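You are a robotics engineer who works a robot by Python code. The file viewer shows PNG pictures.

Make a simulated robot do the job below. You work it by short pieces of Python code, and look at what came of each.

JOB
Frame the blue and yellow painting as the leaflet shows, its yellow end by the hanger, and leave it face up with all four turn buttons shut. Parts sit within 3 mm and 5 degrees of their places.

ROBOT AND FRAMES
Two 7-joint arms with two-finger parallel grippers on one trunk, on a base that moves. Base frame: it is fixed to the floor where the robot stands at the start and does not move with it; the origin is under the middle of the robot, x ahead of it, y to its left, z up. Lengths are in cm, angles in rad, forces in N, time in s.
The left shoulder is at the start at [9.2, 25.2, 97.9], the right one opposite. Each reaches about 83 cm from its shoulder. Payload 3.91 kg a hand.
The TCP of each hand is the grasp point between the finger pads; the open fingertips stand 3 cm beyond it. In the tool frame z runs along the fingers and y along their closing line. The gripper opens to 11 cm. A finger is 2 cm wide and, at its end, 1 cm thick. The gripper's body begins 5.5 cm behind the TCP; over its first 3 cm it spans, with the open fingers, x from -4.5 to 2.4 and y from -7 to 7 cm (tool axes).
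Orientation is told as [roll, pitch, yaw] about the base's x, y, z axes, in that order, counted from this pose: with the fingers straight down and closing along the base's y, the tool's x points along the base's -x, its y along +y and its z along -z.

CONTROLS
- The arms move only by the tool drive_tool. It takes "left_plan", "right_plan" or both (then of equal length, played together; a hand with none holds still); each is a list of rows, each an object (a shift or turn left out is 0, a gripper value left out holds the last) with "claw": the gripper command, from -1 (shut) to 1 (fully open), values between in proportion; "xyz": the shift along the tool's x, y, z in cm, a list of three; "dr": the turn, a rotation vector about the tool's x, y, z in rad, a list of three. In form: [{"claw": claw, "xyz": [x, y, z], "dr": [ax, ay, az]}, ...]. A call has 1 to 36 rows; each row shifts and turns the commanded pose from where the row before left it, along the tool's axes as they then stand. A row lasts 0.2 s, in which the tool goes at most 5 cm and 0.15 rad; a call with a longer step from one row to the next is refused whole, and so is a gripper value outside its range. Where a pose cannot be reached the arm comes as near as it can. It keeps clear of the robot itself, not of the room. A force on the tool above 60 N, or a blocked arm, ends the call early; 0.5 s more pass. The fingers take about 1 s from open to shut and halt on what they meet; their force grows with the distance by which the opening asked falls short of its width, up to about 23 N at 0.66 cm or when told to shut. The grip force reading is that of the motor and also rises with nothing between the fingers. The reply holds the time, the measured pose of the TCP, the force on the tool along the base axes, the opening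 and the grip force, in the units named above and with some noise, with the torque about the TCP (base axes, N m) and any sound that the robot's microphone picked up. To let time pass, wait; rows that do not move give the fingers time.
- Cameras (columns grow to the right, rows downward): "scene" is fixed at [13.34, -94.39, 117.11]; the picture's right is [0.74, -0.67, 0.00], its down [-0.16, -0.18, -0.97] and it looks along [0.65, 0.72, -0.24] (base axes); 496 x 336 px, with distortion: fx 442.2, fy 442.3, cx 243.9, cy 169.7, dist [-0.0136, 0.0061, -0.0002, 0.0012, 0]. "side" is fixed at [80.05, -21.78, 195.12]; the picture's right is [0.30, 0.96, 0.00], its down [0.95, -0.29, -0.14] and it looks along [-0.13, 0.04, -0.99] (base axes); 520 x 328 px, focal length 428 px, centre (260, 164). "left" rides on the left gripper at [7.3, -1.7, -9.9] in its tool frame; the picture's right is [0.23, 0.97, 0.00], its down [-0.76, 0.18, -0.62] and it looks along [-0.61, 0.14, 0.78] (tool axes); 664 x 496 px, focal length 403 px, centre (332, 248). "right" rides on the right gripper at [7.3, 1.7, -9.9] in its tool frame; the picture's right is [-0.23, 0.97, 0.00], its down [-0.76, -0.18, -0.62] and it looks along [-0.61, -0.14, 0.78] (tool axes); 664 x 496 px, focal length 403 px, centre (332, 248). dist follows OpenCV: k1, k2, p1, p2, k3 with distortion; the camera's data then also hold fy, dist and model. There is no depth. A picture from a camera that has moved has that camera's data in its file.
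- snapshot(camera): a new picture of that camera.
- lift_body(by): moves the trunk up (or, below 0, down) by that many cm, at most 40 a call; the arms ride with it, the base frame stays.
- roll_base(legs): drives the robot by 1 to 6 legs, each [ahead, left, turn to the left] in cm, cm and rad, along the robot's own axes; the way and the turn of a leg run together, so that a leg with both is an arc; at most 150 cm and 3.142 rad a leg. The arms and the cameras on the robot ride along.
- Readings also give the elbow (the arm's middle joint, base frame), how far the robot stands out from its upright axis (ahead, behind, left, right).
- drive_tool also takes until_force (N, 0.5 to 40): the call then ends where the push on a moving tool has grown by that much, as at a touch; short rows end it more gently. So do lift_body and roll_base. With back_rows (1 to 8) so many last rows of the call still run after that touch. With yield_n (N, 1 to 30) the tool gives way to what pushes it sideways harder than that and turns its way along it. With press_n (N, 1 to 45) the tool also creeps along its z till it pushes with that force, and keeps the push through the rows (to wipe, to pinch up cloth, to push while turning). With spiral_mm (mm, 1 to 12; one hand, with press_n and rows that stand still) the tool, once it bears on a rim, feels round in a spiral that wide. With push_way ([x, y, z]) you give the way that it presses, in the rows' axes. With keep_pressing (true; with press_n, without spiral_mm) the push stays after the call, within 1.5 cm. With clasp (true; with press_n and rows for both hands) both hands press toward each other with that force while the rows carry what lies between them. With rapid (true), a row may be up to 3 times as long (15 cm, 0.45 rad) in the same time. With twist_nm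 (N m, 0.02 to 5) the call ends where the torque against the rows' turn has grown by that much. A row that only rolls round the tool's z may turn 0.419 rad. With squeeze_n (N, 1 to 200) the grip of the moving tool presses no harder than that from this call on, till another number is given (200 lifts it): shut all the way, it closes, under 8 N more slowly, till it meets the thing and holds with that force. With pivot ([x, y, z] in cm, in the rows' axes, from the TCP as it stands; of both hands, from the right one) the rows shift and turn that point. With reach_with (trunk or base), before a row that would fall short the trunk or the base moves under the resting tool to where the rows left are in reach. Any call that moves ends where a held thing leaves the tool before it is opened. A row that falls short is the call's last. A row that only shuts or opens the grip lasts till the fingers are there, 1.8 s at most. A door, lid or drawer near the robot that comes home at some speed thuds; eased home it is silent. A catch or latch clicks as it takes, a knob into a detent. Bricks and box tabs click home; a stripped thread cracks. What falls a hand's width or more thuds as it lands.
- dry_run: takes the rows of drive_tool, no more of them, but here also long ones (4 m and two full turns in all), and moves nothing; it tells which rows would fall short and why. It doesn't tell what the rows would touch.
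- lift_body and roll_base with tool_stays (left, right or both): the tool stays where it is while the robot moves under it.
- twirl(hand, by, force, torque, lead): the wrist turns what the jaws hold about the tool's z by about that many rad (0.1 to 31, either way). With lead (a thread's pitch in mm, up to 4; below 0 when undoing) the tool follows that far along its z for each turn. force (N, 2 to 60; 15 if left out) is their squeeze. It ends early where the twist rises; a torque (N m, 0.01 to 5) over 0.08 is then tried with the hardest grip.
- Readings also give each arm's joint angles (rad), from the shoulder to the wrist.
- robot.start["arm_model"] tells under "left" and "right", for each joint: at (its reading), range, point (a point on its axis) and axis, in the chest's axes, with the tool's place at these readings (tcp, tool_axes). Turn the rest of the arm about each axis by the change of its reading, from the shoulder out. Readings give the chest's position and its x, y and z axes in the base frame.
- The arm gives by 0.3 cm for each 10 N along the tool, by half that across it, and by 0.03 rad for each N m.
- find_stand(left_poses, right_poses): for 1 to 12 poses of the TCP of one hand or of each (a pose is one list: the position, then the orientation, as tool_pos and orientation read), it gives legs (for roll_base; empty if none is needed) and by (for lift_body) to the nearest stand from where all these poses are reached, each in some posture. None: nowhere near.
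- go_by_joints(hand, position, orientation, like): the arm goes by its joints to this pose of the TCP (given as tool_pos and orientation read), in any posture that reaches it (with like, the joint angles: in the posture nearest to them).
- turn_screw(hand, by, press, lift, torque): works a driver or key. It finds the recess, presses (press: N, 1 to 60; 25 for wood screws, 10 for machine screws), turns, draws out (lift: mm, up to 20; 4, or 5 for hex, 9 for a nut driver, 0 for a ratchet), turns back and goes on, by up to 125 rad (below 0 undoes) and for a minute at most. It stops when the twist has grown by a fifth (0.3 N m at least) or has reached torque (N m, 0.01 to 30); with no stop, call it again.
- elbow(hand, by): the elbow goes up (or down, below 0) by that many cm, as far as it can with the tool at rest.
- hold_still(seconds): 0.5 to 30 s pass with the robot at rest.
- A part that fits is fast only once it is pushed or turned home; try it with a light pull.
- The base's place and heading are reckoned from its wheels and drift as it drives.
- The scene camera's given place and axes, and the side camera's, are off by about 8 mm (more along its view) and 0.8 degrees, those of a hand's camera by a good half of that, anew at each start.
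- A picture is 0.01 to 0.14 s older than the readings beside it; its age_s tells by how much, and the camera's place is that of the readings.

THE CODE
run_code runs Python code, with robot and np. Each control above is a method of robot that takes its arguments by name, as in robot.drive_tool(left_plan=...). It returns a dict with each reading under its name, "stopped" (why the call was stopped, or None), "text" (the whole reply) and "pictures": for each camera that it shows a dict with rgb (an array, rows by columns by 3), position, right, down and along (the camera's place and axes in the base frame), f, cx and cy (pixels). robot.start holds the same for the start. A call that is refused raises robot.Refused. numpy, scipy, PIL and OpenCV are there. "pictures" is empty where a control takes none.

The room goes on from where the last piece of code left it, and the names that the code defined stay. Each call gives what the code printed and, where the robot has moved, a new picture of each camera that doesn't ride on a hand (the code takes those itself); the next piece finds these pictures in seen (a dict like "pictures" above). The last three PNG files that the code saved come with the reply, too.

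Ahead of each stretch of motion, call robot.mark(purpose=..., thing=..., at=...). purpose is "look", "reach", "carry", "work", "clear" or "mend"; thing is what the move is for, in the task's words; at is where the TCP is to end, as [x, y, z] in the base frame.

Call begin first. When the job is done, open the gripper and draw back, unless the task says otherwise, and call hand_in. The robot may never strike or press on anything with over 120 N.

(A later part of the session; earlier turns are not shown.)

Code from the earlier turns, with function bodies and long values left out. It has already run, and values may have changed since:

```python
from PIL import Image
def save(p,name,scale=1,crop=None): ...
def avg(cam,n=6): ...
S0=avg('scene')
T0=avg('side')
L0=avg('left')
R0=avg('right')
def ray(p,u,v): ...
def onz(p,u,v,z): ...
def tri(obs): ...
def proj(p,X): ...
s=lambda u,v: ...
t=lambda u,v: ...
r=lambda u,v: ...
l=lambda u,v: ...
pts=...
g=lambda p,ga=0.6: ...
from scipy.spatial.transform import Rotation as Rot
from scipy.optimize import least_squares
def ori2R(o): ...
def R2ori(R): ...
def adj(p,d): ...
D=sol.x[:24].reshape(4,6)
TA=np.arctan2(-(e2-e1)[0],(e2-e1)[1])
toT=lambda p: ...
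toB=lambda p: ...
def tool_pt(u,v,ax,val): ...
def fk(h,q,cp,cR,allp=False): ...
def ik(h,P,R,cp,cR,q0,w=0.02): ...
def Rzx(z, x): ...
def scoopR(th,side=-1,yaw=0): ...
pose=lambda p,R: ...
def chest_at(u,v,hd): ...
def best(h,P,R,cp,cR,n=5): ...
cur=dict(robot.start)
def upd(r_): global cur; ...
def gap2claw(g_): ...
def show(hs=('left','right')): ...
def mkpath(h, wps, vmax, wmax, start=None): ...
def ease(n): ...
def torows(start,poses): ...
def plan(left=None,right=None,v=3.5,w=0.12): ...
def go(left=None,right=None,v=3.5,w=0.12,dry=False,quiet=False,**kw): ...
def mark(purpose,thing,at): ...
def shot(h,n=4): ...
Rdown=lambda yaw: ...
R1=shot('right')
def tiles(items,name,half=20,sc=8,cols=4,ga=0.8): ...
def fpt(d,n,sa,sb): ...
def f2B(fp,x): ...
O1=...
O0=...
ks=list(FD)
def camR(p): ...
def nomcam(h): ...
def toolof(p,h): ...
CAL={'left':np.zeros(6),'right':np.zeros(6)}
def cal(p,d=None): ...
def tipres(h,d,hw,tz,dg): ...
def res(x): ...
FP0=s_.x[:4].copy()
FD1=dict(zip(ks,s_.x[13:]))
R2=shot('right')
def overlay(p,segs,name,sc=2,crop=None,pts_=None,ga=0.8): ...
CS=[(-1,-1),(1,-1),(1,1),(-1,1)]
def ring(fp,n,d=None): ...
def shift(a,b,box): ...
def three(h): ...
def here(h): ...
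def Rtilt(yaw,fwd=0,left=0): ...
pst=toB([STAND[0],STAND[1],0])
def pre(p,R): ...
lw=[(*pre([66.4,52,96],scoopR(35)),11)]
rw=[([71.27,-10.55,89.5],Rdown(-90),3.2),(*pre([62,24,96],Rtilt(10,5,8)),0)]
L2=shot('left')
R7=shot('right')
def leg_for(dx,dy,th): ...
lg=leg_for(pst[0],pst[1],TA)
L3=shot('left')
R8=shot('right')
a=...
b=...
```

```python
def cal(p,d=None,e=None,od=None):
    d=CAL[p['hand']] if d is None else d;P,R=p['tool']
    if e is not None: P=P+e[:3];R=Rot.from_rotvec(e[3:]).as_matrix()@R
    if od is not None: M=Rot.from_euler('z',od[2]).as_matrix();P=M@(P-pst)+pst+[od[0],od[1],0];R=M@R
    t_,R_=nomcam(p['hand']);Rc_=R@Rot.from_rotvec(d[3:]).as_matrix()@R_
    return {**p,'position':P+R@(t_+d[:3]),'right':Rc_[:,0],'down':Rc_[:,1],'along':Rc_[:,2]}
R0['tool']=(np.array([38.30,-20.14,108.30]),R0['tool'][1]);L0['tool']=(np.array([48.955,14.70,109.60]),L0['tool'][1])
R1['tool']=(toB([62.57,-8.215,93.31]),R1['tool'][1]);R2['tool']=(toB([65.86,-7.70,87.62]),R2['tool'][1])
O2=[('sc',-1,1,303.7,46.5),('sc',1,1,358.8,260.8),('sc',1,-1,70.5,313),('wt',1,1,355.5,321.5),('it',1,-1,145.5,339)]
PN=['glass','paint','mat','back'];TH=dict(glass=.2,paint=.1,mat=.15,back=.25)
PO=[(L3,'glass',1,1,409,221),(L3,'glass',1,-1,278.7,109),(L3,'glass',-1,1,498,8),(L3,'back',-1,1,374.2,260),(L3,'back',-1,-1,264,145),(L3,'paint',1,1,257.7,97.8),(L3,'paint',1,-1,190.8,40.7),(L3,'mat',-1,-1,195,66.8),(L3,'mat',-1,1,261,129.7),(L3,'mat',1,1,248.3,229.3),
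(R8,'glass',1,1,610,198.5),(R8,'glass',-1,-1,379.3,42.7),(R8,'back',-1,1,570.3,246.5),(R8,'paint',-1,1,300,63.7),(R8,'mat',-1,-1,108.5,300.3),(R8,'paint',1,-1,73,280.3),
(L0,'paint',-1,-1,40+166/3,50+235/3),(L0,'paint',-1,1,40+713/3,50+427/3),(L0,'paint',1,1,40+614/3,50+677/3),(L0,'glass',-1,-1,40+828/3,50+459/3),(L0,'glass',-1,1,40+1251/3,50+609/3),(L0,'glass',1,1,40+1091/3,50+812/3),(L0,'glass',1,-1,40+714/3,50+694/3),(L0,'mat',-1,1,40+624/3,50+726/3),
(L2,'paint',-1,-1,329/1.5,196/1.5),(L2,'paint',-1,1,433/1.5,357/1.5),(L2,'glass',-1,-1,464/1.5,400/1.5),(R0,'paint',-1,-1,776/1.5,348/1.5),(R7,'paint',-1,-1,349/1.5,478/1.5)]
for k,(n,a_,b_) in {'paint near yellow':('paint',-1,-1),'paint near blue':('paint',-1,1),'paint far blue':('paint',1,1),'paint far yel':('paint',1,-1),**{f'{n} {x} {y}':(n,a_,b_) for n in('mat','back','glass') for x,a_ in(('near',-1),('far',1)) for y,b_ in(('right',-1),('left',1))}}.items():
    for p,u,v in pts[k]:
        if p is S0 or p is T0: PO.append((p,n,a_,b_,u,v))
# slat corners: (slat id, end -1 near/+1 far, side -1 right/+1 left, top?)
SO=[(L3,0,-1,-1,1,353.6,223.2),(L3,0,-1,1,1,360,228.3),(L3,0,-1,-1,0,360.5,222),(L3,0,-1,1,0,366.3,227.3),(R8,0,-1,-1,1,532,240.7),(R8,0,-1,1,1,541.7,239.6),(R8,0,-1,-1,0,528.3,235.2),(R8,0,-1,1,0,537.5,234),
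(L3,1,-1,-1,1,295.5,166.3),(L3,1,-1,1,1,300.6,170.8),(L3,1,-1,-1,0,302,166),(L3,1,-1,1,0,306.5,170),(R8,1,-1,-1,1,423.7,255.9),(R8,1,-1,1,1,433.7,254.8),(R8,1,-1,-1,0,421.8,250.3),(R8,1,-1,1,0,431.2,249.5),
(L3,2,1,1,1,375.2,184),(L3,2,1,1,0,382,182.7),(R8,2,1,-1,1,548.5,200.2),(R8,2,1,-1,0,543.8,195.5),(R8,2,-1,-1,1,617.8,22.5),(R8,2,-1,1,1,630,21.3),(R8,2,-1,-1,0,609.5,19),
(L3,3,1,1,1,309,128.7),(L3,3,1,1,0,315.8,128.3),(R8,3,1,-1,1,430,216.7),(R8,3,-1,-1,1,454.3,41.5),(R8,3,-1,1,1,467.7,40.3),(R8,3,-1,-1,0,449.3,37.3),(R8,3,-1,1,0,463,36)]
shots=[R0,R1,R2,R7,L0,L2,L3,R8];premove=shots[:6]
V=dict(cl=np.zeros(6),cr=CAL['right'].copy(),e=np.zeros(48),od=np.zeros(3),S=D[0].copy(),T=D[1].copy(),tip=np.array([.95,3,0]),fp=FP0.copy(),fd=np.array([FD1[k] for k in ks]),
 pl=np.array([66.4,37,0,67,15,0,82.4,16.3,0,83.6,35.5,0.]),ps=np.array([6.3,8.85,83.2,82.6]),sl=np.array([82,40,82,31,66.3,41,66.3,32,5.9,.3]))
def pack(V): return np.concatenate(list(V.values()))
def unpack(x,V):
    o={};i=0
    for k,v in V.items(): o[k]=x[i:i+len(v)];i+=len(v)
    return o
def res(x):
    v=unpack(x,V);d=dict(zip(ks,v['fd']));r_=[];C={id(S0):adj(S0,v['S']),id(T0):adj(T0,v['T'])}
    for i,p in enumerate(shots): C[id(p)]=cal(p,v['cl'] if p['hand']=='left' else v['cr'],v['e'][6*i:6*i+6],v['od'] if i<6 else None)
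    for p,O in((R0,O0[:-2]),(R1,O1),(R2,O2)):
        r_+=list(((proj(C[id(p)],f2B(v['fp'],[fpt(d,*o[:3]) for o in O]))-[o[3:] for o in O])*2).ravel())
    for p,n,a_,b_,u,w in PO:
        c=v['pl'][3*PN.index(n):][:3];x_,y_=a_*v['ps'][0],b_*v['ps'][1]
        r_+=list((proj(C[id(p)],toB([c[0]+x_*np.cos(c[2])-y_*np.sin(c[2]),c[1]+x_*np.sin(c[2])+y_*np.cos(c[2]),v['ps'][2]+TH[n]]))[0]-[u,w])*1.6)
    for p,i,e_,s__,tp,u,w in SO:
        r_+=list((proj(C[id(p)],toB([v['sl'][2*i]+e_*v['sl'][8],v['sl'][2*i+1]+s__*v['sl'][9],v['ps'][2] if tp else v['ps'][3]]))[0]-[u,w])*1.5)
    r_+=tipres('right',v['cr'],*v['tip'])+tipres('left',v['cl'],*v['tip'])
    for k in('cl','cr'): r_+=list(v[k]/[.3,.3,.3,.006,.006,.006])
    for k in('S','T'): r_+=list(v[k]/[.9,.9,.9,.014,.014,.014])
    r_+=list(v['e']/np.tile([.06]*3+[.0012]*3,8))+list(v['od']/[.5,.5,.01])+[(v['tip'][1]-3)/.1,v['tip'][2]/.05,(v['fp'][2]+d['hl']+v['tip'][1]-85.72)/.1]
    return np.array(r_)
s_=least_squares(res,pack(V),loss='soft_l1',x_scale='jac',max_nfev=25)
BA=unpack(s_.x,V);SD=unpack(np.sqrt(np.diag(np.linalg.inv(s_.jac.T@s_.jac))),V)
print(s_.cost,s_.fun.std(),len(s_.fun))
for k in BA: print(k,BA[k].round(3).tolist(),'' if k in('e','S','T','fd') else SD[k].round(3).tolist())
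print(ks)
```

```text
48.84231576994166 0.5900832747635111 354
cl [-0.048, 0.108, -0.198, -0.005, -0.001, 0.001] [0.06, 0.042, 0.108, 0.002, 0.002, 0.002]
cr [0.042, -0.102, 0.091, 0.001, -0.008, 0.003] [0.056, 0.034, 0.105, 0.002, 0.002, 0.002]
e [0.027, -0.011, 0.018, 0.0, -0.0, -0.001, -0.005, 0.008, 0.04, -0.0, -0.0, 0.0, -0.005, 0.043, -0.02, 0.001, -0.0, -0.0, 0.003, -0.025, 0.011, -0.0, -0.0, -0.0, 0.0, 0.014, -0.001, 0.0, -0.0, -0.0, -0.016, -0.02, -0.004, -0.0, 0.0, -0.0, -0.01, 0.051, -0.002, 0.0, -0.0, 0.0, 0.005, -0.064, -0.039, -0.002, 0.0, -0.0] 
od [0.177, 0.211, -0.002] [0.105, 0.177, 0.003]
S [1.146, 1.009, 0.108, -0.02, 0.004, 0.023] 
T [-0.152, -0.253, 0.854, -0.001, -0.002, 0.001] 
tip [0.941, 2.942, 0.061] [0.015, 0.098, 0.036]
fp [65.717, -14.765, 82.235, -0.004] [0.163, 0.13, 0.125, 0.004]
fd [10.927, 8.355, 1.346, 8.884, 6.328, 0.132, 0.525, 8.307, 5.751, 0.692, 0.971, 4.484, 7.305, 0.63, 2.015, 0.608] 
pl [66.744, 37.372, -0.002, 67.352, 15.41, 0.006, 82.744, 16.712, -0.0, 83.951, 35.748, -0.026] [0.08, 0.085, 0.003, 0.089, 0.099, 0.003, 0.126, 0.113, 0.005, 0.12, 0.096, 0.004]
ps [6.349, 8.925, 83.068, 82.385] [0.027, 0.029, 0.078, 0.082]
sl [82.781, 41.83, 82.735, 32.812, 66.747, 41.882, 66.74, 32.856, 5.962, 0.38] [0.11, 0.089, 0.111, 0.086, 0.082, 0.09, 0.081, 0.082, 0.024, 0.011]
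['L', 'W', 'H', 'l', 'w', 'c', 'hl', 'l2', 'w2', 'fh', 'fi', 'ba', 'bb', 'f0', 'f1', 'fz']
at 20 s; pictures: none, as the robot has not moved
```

```python
CAL['left']=BA['cl'];CAL['right']=BA['cr'];Sc=adj(S0,BA['S']);Tc=adj(T0,BA['T'])
def onv(p,u,w,v):
    o,d=ray(p,u,w);o=toT(o);d=toT(d);return o+d*(v-o[1])/d[1]
a1=toT(onz(cal(L3),1224/2,1,82.05));a2=toT(onz(cal(L3),850/2,660/2,82.05));print(a1,a2)
print(onv(cal(R8),663,199.5,a1[1]-.2),onv(cal(R8),1207/2,585/2,a2[1]-.2))
print(toT(onz(cal(L3),1163/2,1,83.3)),toT(onz(cal(L3),820/2,655/2,83.3)))
FL=82.39;PLn=17.85
def pinch_tcp(E,th,t=.2,ov=2.5,yaw=0):
    # E: middle of the far lower edge of the sheet (table coordinates)
    a=np.radians(th);d=(PLn+3-ov)*np.array([0,np.cos(a),np.sin(a)])+t/2*np.array([0,-np.sin(a),np.cos(a)])
    return np.array(E)+Rot.from_euler('z',yaw).apply(d)
def tip2tcp(tip,R): return np.array(tip)-2.95*toT(R[:,2])
Rpr=Rtilt(5,0,8)
th=25.5;Rs=scoopR(th);zs=toT(Rs[:,2])
G=pinch_tcp([66.74,28.5,FL],th);print(G)
go(left=[(G-2.6*zs+[0,0,.1],Rs)],right=[(tip2tcp([66.74,29.3,84.3],Rpr),Rpr)],dry=True)
```

```text
[59.01 50.48 82.05] [80.42 50.47 82.05]
[73.42 50.28 84.04] [84.38 50.27 83.96]
[59.29 49.88 83.3 ] [80.1  49.93 83.3 ]
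[66.74 45.02 90.38]
every row is in reach
at 20 s; pictures: scene, side
```

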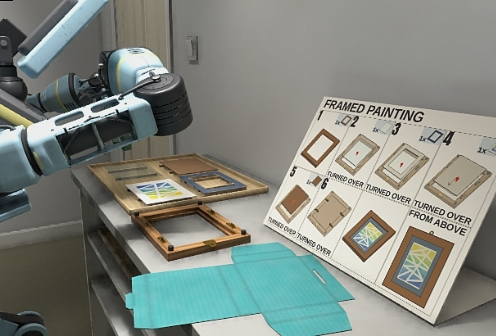

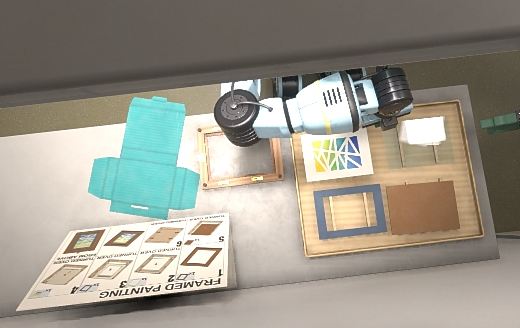

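```python
mark('reach','glass',G)
go(left=[(G-2.6*zs+[0,0,.1],Rs)],right=[(tip2tcp([66.74,29.3,84.3],Rpr),Rpr)],v=2)
L4=shot('left');R9=shot('right')
def rect(c,yaw=0,tilt=0,hw=6.35,hl=8.925):
    M=Rot.from_euler('xz',[tilt,yaw]).as_matrix();cs=[toB(np.array(c)+M@[a*hw,b*hl,0]) for a,b in CS];return [(cs[i],cs[(i+1)%4]) for i in range(4)]
sg=rect([66.74,37.37,83.27])
overlay(cal(L4),sg,'a.png',1.5);overlay(cal(R9),sg,'b.png',1.5)
```

```text
t 22.3 stopped None
left T [66.91 47.31 91.47] z [-0.0, -0.902, -0.432] x [-1.0, -0.0, 0.001] F [-0.2, -0.1, -0.2] M [0.01, 0.02, 0.0] gap 10.97 0.0 
   q [1.937, 1.347, -1.203, 1.925, -0.59, 1.122, -2.763] elb [39.43 78.47 95.94]
right T [66.96 28.85 87.15] z [-0.002, 0.139, -0.99] x [-0.996, -0.089, -0.011] F [-0.2, 0.3, -0.7] M [0.0, -0.04, 0.01] gap 0.0 17.8 
   q [2.332, 0.093, -1.468, 1.599, -1.44, 1.541, -1.716] elb [ 62.22  -4.21 102.26]
["left joints allow a turn about the tool's z of: [0.175, -5.934]", "right joints allow a turn about the tool's z of: [5.061, -1.222]"]
at 22 s; pictures: scene, side, a.png, b.png
```

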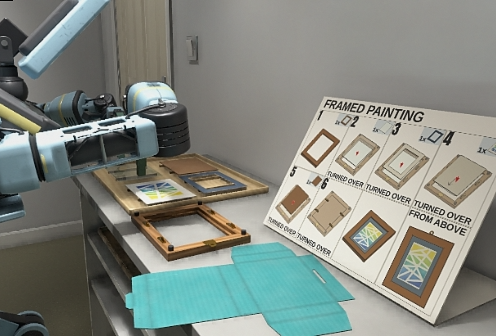

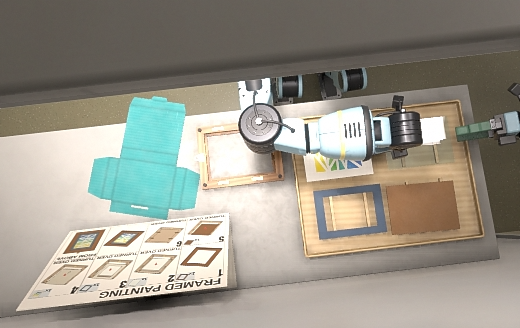

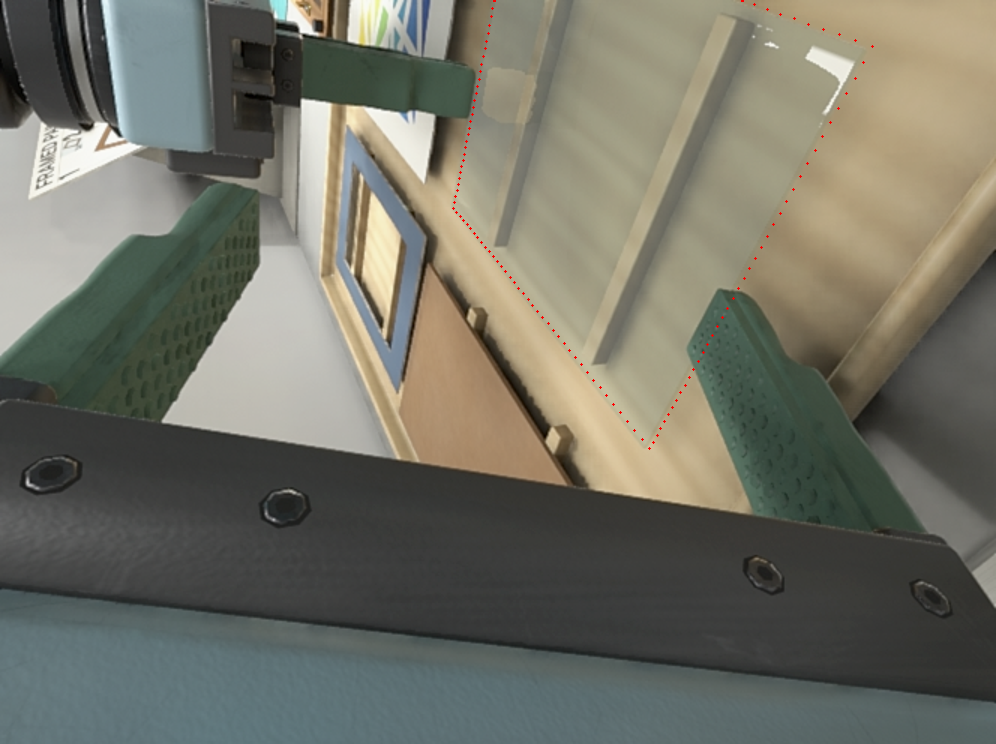

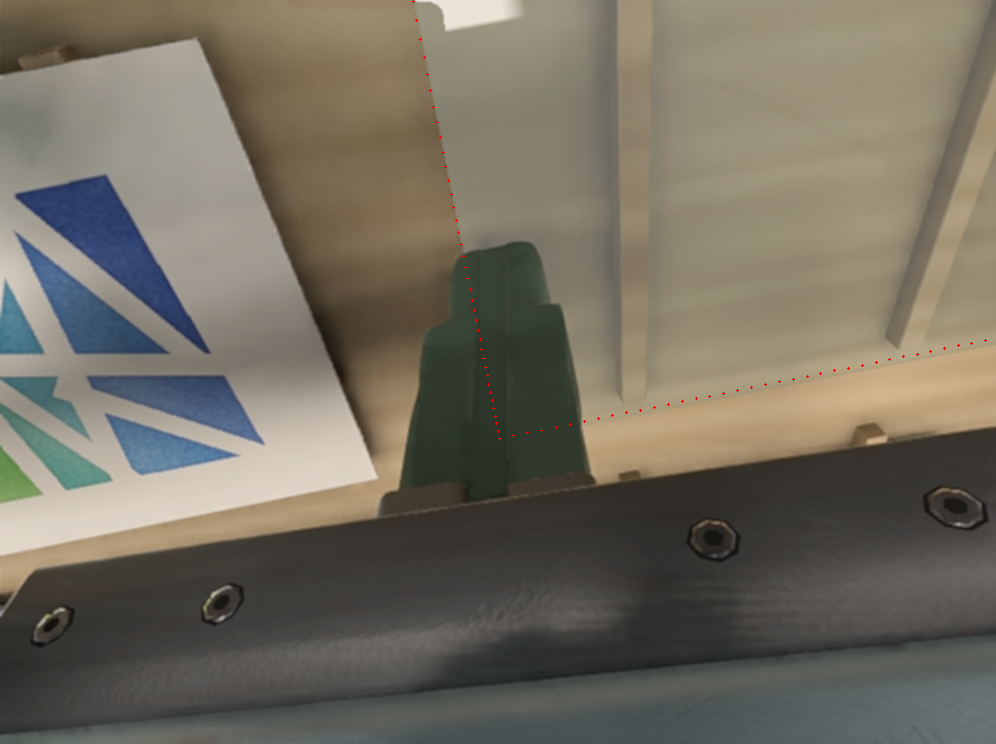

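```python
tp=tip2tcp([66.85,29.3,82.72],Rpr)
mark('work','glass',tp)
go(right=[(tp,Rpr)],v=0.25,until_force=5)
L5=shot('left');R10=shot('right')
def tilted(E,deg,yaw=0,t=.2):
    a=np.radians(deg);d=Rot.from_euler('xz',[a,yaw]).apply([0,8.925,t]);return rect(np.array(E)+d,yaw,a)
sg=tilted([66.74,28.5,FL],10)
overlay(cal(L5),sg,'a.png',1.5);overlay(cal(R10),sg,'b.png',1.5)
```

```text
t 24.2 stopped None
right T [66.78 28.85 85.84] z [0.001, 0.141, -0.99] x [-0.997, -0.081, -0.012] F [1.2, 0.4, 2.5] M [0.03, -0.05, 0.0] gap 0.0 18.1 
   q [2.313, 0.096, -1.484, 1.618, -1.461, 1.522, -1.698] elb [ 62.41  -4.2  101.59]
["right joints allow a turn about the tool's z of: [5.061, -1.222]"]
at 24 s; pictures: scene, side, a.png, b.png
```

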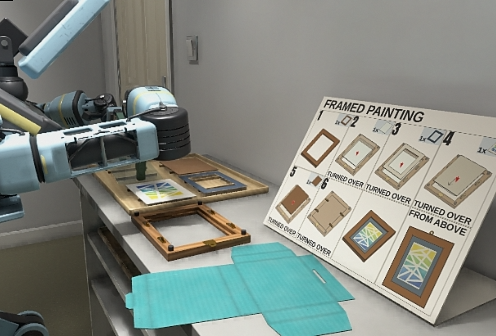

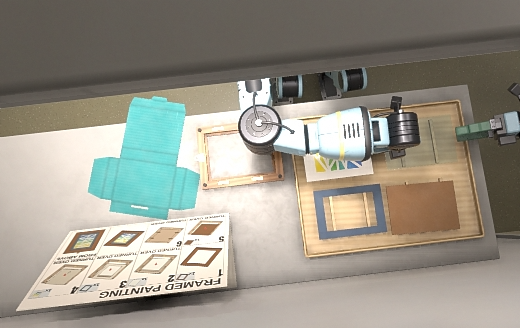

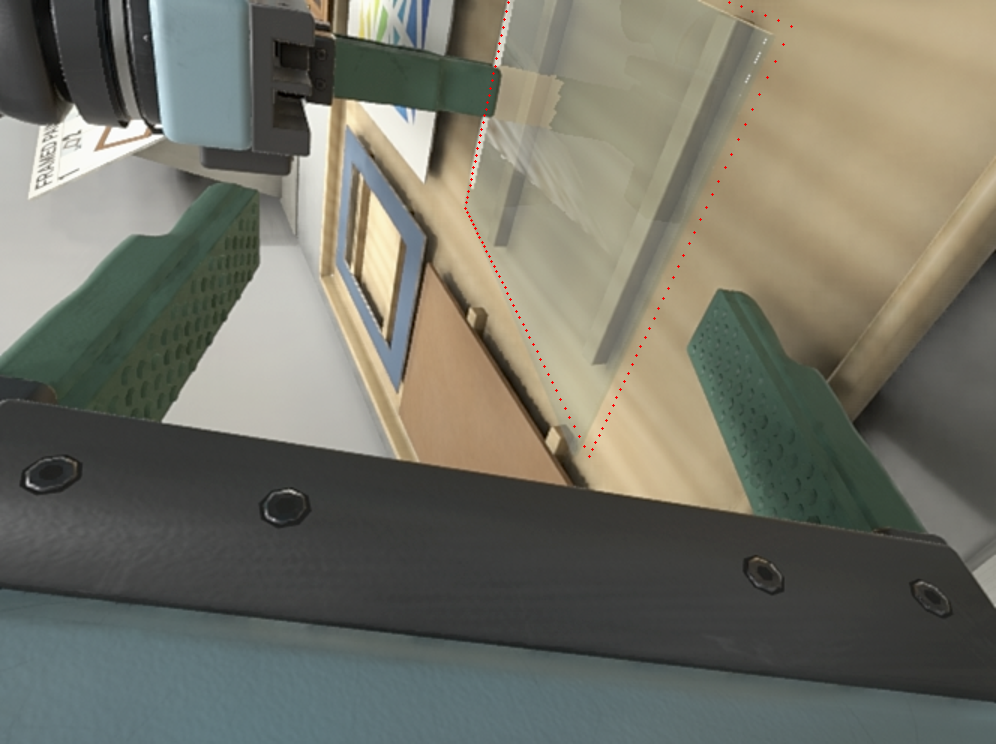

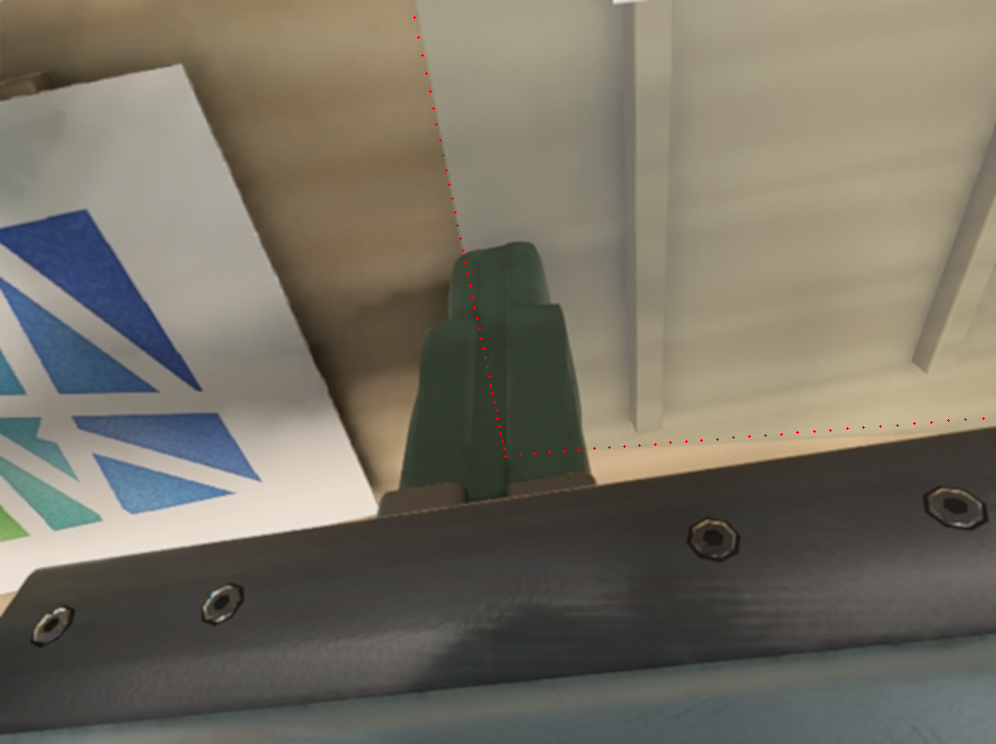

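```python
FL=82.33
th=26.5;Rs=scoopR(th);G=pinch_tcp([66.8,28.5,FL],th,ov=2.6)
mark('reach','glass',G)
go(left=[(G,Rs)],v=0.7,until_force=5)
L6=shot('left');overlay(cal(L6),tilted([66.78,28.5,FL],11.5),'a.png',1.5)
```

```text
t 26.1 stopped None
left T [66.69 44.95 90.66] z [-0.002, -0.897, -0.443] x [-1.0, 0.001, 0.002] F [-0.9, 0.4, 0.0] M [-0.02, 0.01, 0.05] gap 10.97 0.0 
   q [1.929, 1.312, -1.208, 1.972, -0.641, 1.059, -2.71] elb [40.68 77.96 95.89]
["left joints allow a turn about the tool's z of: [0.349, -5.934]"]
at 26 s; pictures: scene, side, a.png
```

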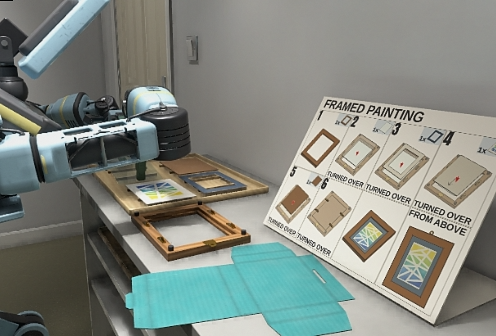

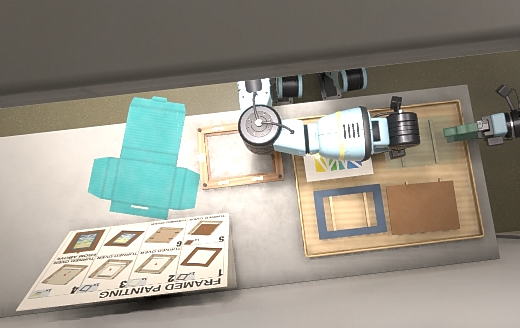

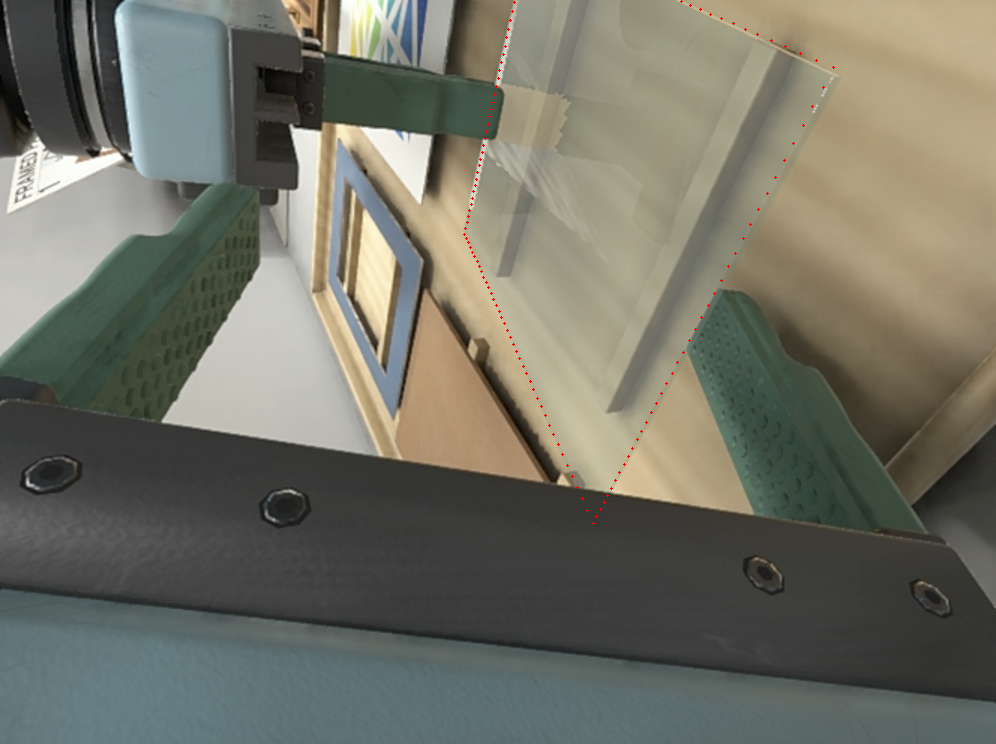

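```python
FD2=dict(zip(ks,BA['fd']*1.012))
FP=np.array([64.15,-10.4,82.0,-np.pi/2])
OBS=([59.5,-15,96.5],Rtilt(10,5,8))
sim=cal({'hand':'right','tool':(toB(OBS[0]),OBS[1]),'f':402.8,'cx':332,'cy':248})
print(proj(sim,f2B(FP,[fpt(FD2,'wt',*c) for c in CS])),proj(sim,f2B(FP,[fpt(FD2,'sc',*c) for c in CS])),proj(sim,f2B(FP,[fpt(FD2,'ft',*c) for c in CS])))
p0=toT(here('right')[0])
def liftoff_plan(dest,n_slow=3,n_close=9,delay=4):
    p0,R0_=here('right');first=[(p0+[0,0,dz],R0_,None) for dz in (0.15,0.45,1.1)]
    f,c=mkpath('right',[(toT(p0)+[0,-1.5,5],R0_)]+dest,3.5,.12,start=first[-1][:2]);n=int(np.ceil(c))+2
    rr=torows((p0,R0_),first+[f(min(s_,1)) for s_ in ease(n)])
    g0=cur['left_finger_gap'];gs=[g0]*delay+list(g0*(1-np.array([.07,.2,.35,.5,.65,.78,.88,.95,1])))
    N=max(len(rr),len(gs)+1);gs+=[0]*(N-len(gs));rr+=[{}]*(N-len(rr))
    return dict(left_plan=[{'claw':gap2claw(x)} for x in gs],right_plan=[{'xyz':[0,0,0],**x} for x in rr])
pl_=liftoff_plan([OBS]);print(len(pl_['left_plan']),robot.dry_run(**pl_)['text'])
```

```text
[[547.59  13.44]
 [208.88  50.21]
 [256.33 236.92]
 [494.4  203.74]] [[473.55   2.56]
 [294.54  21.43]
 [318.74 241.79]
 [437.23 225.02]] [[583.56  -8.26]
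 [178.23  34.52]
 [244.28 257.4 ]
 [509.76 219.59]]
19 every row is in reach
at 26 s; pictures: scene, side
```

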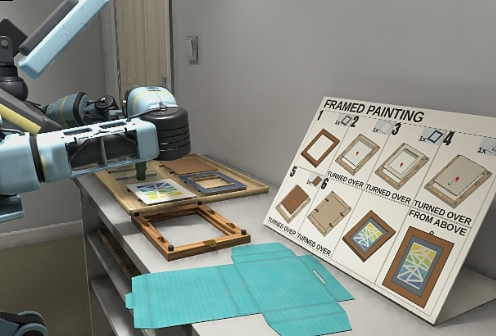

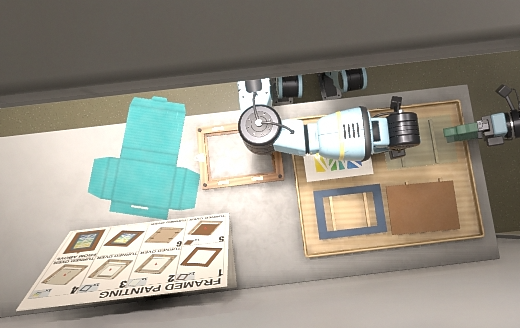

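```python
OBS=([58.6,-15,96.5],Rtilt(10,5,8))
mark('reach','glass',G)
upd(robot.drive_tool(**liftoff_plan([OBS])));show()
L7=shot('left');R11=shot('right')
save(L7,'a.png',1.5)
overlay(cal(R11),ring(FP,'ot',FD2)+ring(FP,'wt',FD2),'b.png',2)
```

```text
t 30.3 stopped None
left T [66.68 44.93 90.68] z [0.002, -0.898, -0.439] x [-1.0, -0.0, -0.003] F [0.1, 0.8, 1.4] M [-0.27, 0.02, -0.03] gap 0.12 22.7 
   q [1.963, 1.318, -1.251, 1.974, -0.627, 1.047, -2.728] elb [40.58 78.21 96.16]
right T [ 58.43 -14.9   96.72] z [0.087, 0.135, -0.987] x [-0.981, -0.163, -0.109] F [-0.7, -0.1, 0.6] M [0.0, -0.05, -0.02] gap 0.0 17.9 
   q [2.346, 1.395, -1.103, 2.166, -1.162, 1.881, -2.438] elb [ 37.18 -36.29 100.59]
at 30 s; pictures: scene, side, a.png, b.png
```

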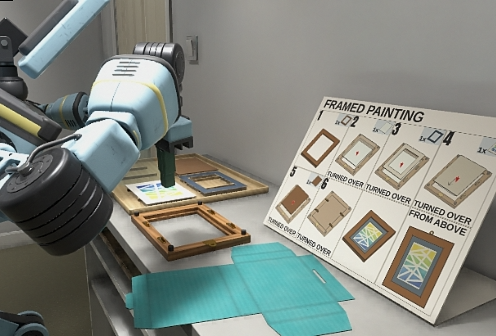

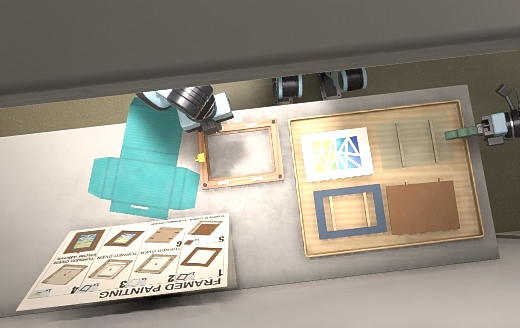

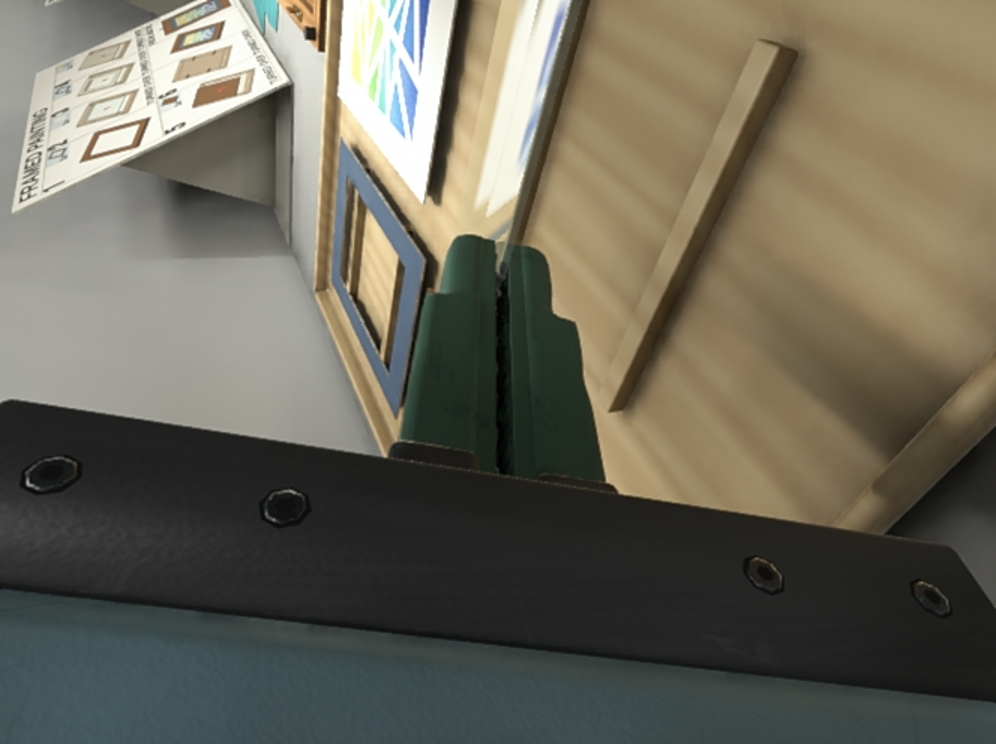

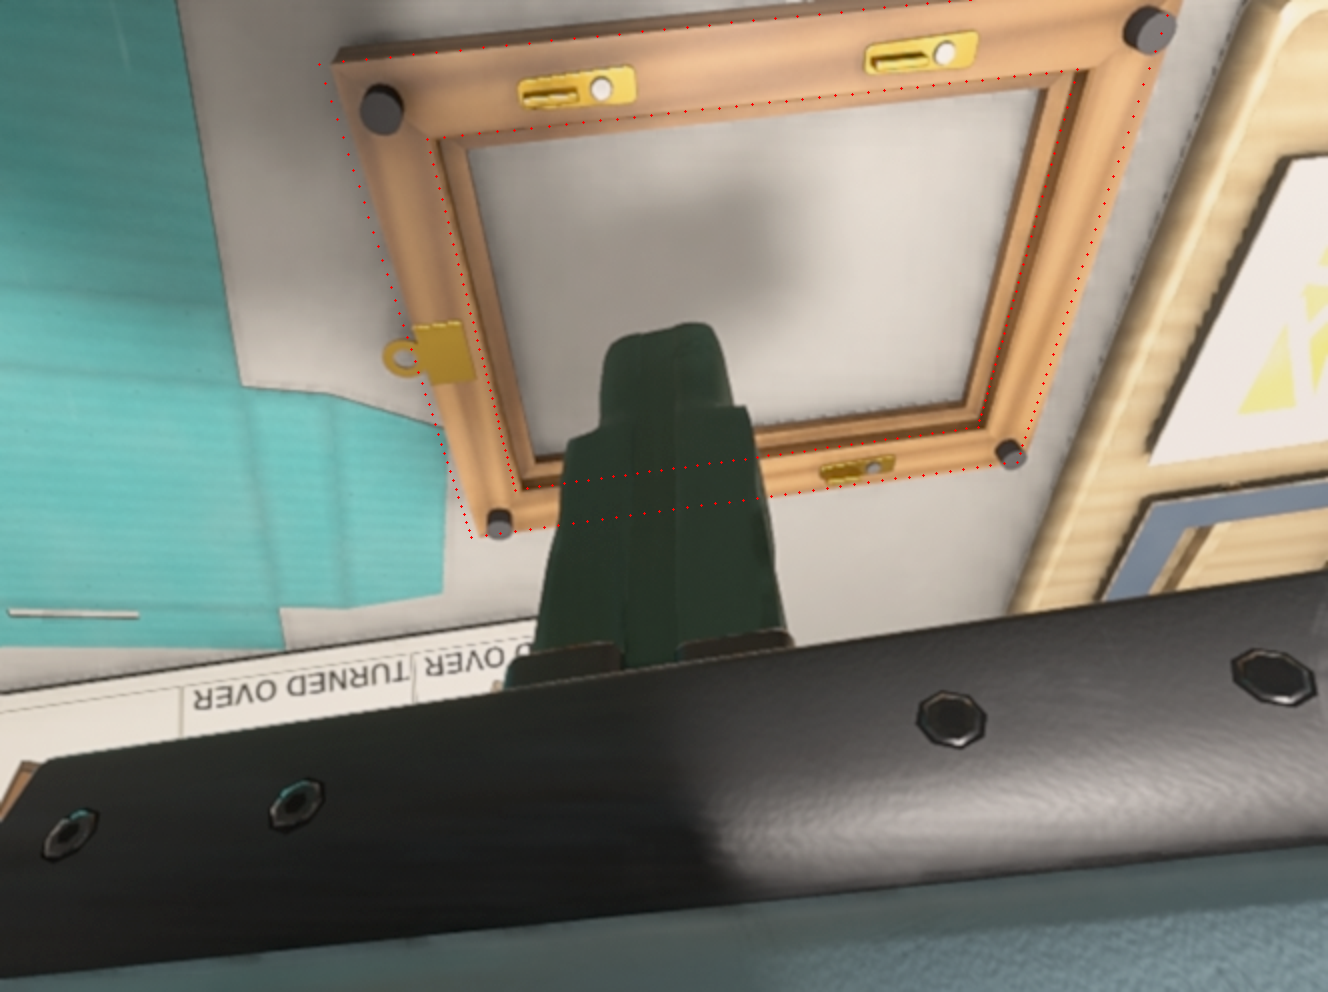

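```python
p0=toT(here('left')[0])
H1=pinch_tcp([64.1,-18.0,84.6],26.5,ov=2.6)
mark('carry','glass',H1-[0,0.8,2])
lw=[(p0+[0,-.3,2.6],Rs),(p0+[-.6,-8,4.2],Rs),(H1+[0,8,1.9],Rs),(H1,Rs)]
go(left=lw,v=3,dry=True)
go(left=lw,v=3)
R12=shot('right',8);L8=shot('left')
save(R12,'a.png',2);save(L8,'b.png',1.5)
```

```text
every row is in reach
t 34.7 stopped None
left T [64.07 -2.   92.52] z [-0.003, -0.892, -0.451] x [-1.0, 0.0, 0.005] F [-0.8, -0.2, -0.3] M [0.05, -0.04, 0.02] gap 0.11 23.1 
   q [2.365, 0.068, -1.634, 1.686, -1.513, 0.401, -1.466] elb [ 62.45  45.64 102.7 ]
["left joints allow a turn about the tool's z of: [1.396, -6.283]"]
at 35 s; pictures: scene, side, a.png, b.png
```

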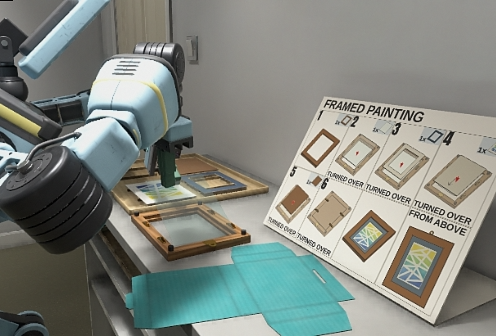

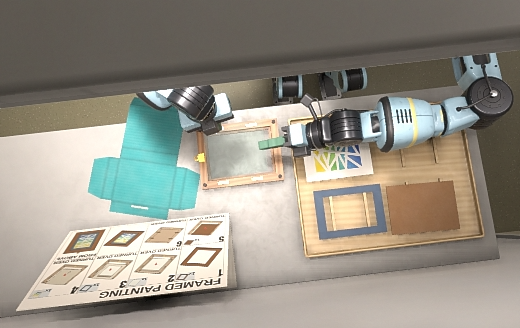

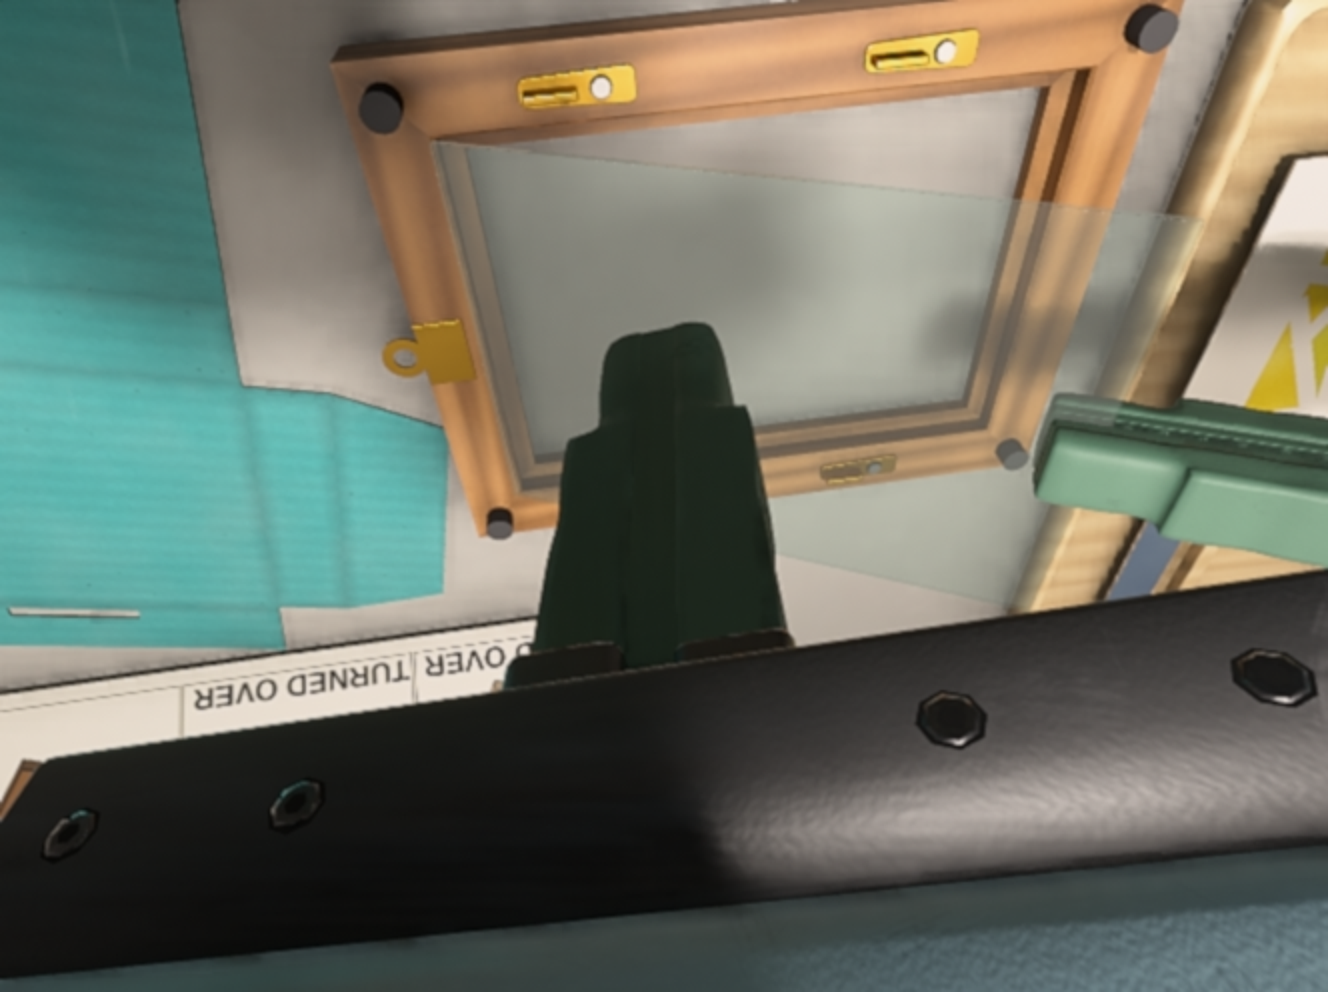

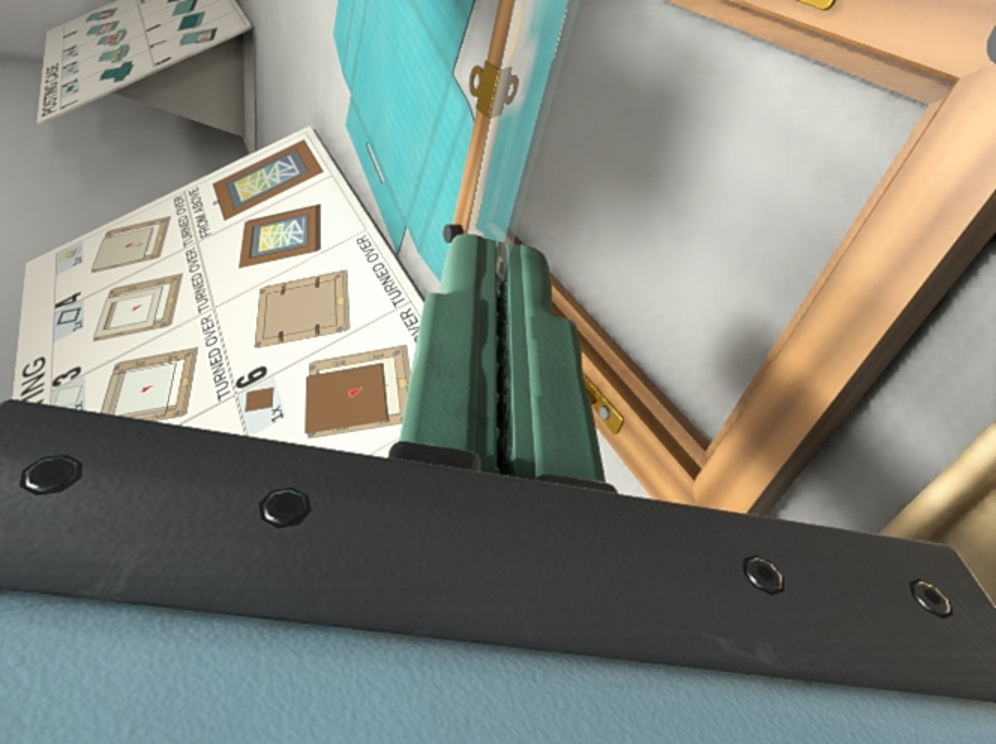

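```python
a=[(R11,166,32),(R11,219,69),(R11,545,35),(R11,493,214),(R11,261,245),(R11,240,269),(R11,301,44),(R11,472.5,26.5),(R11,437,234),(R11,506,230),(R12,217,70),(R12,601,110),(R12,259,246),(R12,505,305),(L8,464,318),(L8,637,55)]
tiles(a,'a.png',ga=1)
im=Image.fromarray(L8['rgb']).crop((0,80,300,300)).rotate(-90,expand=True);im.resize((im.width*4,im.height*4),Image.BICUBIC).save('b.png')
```

```text
at 35 s; pictures: a.png, b.png
```

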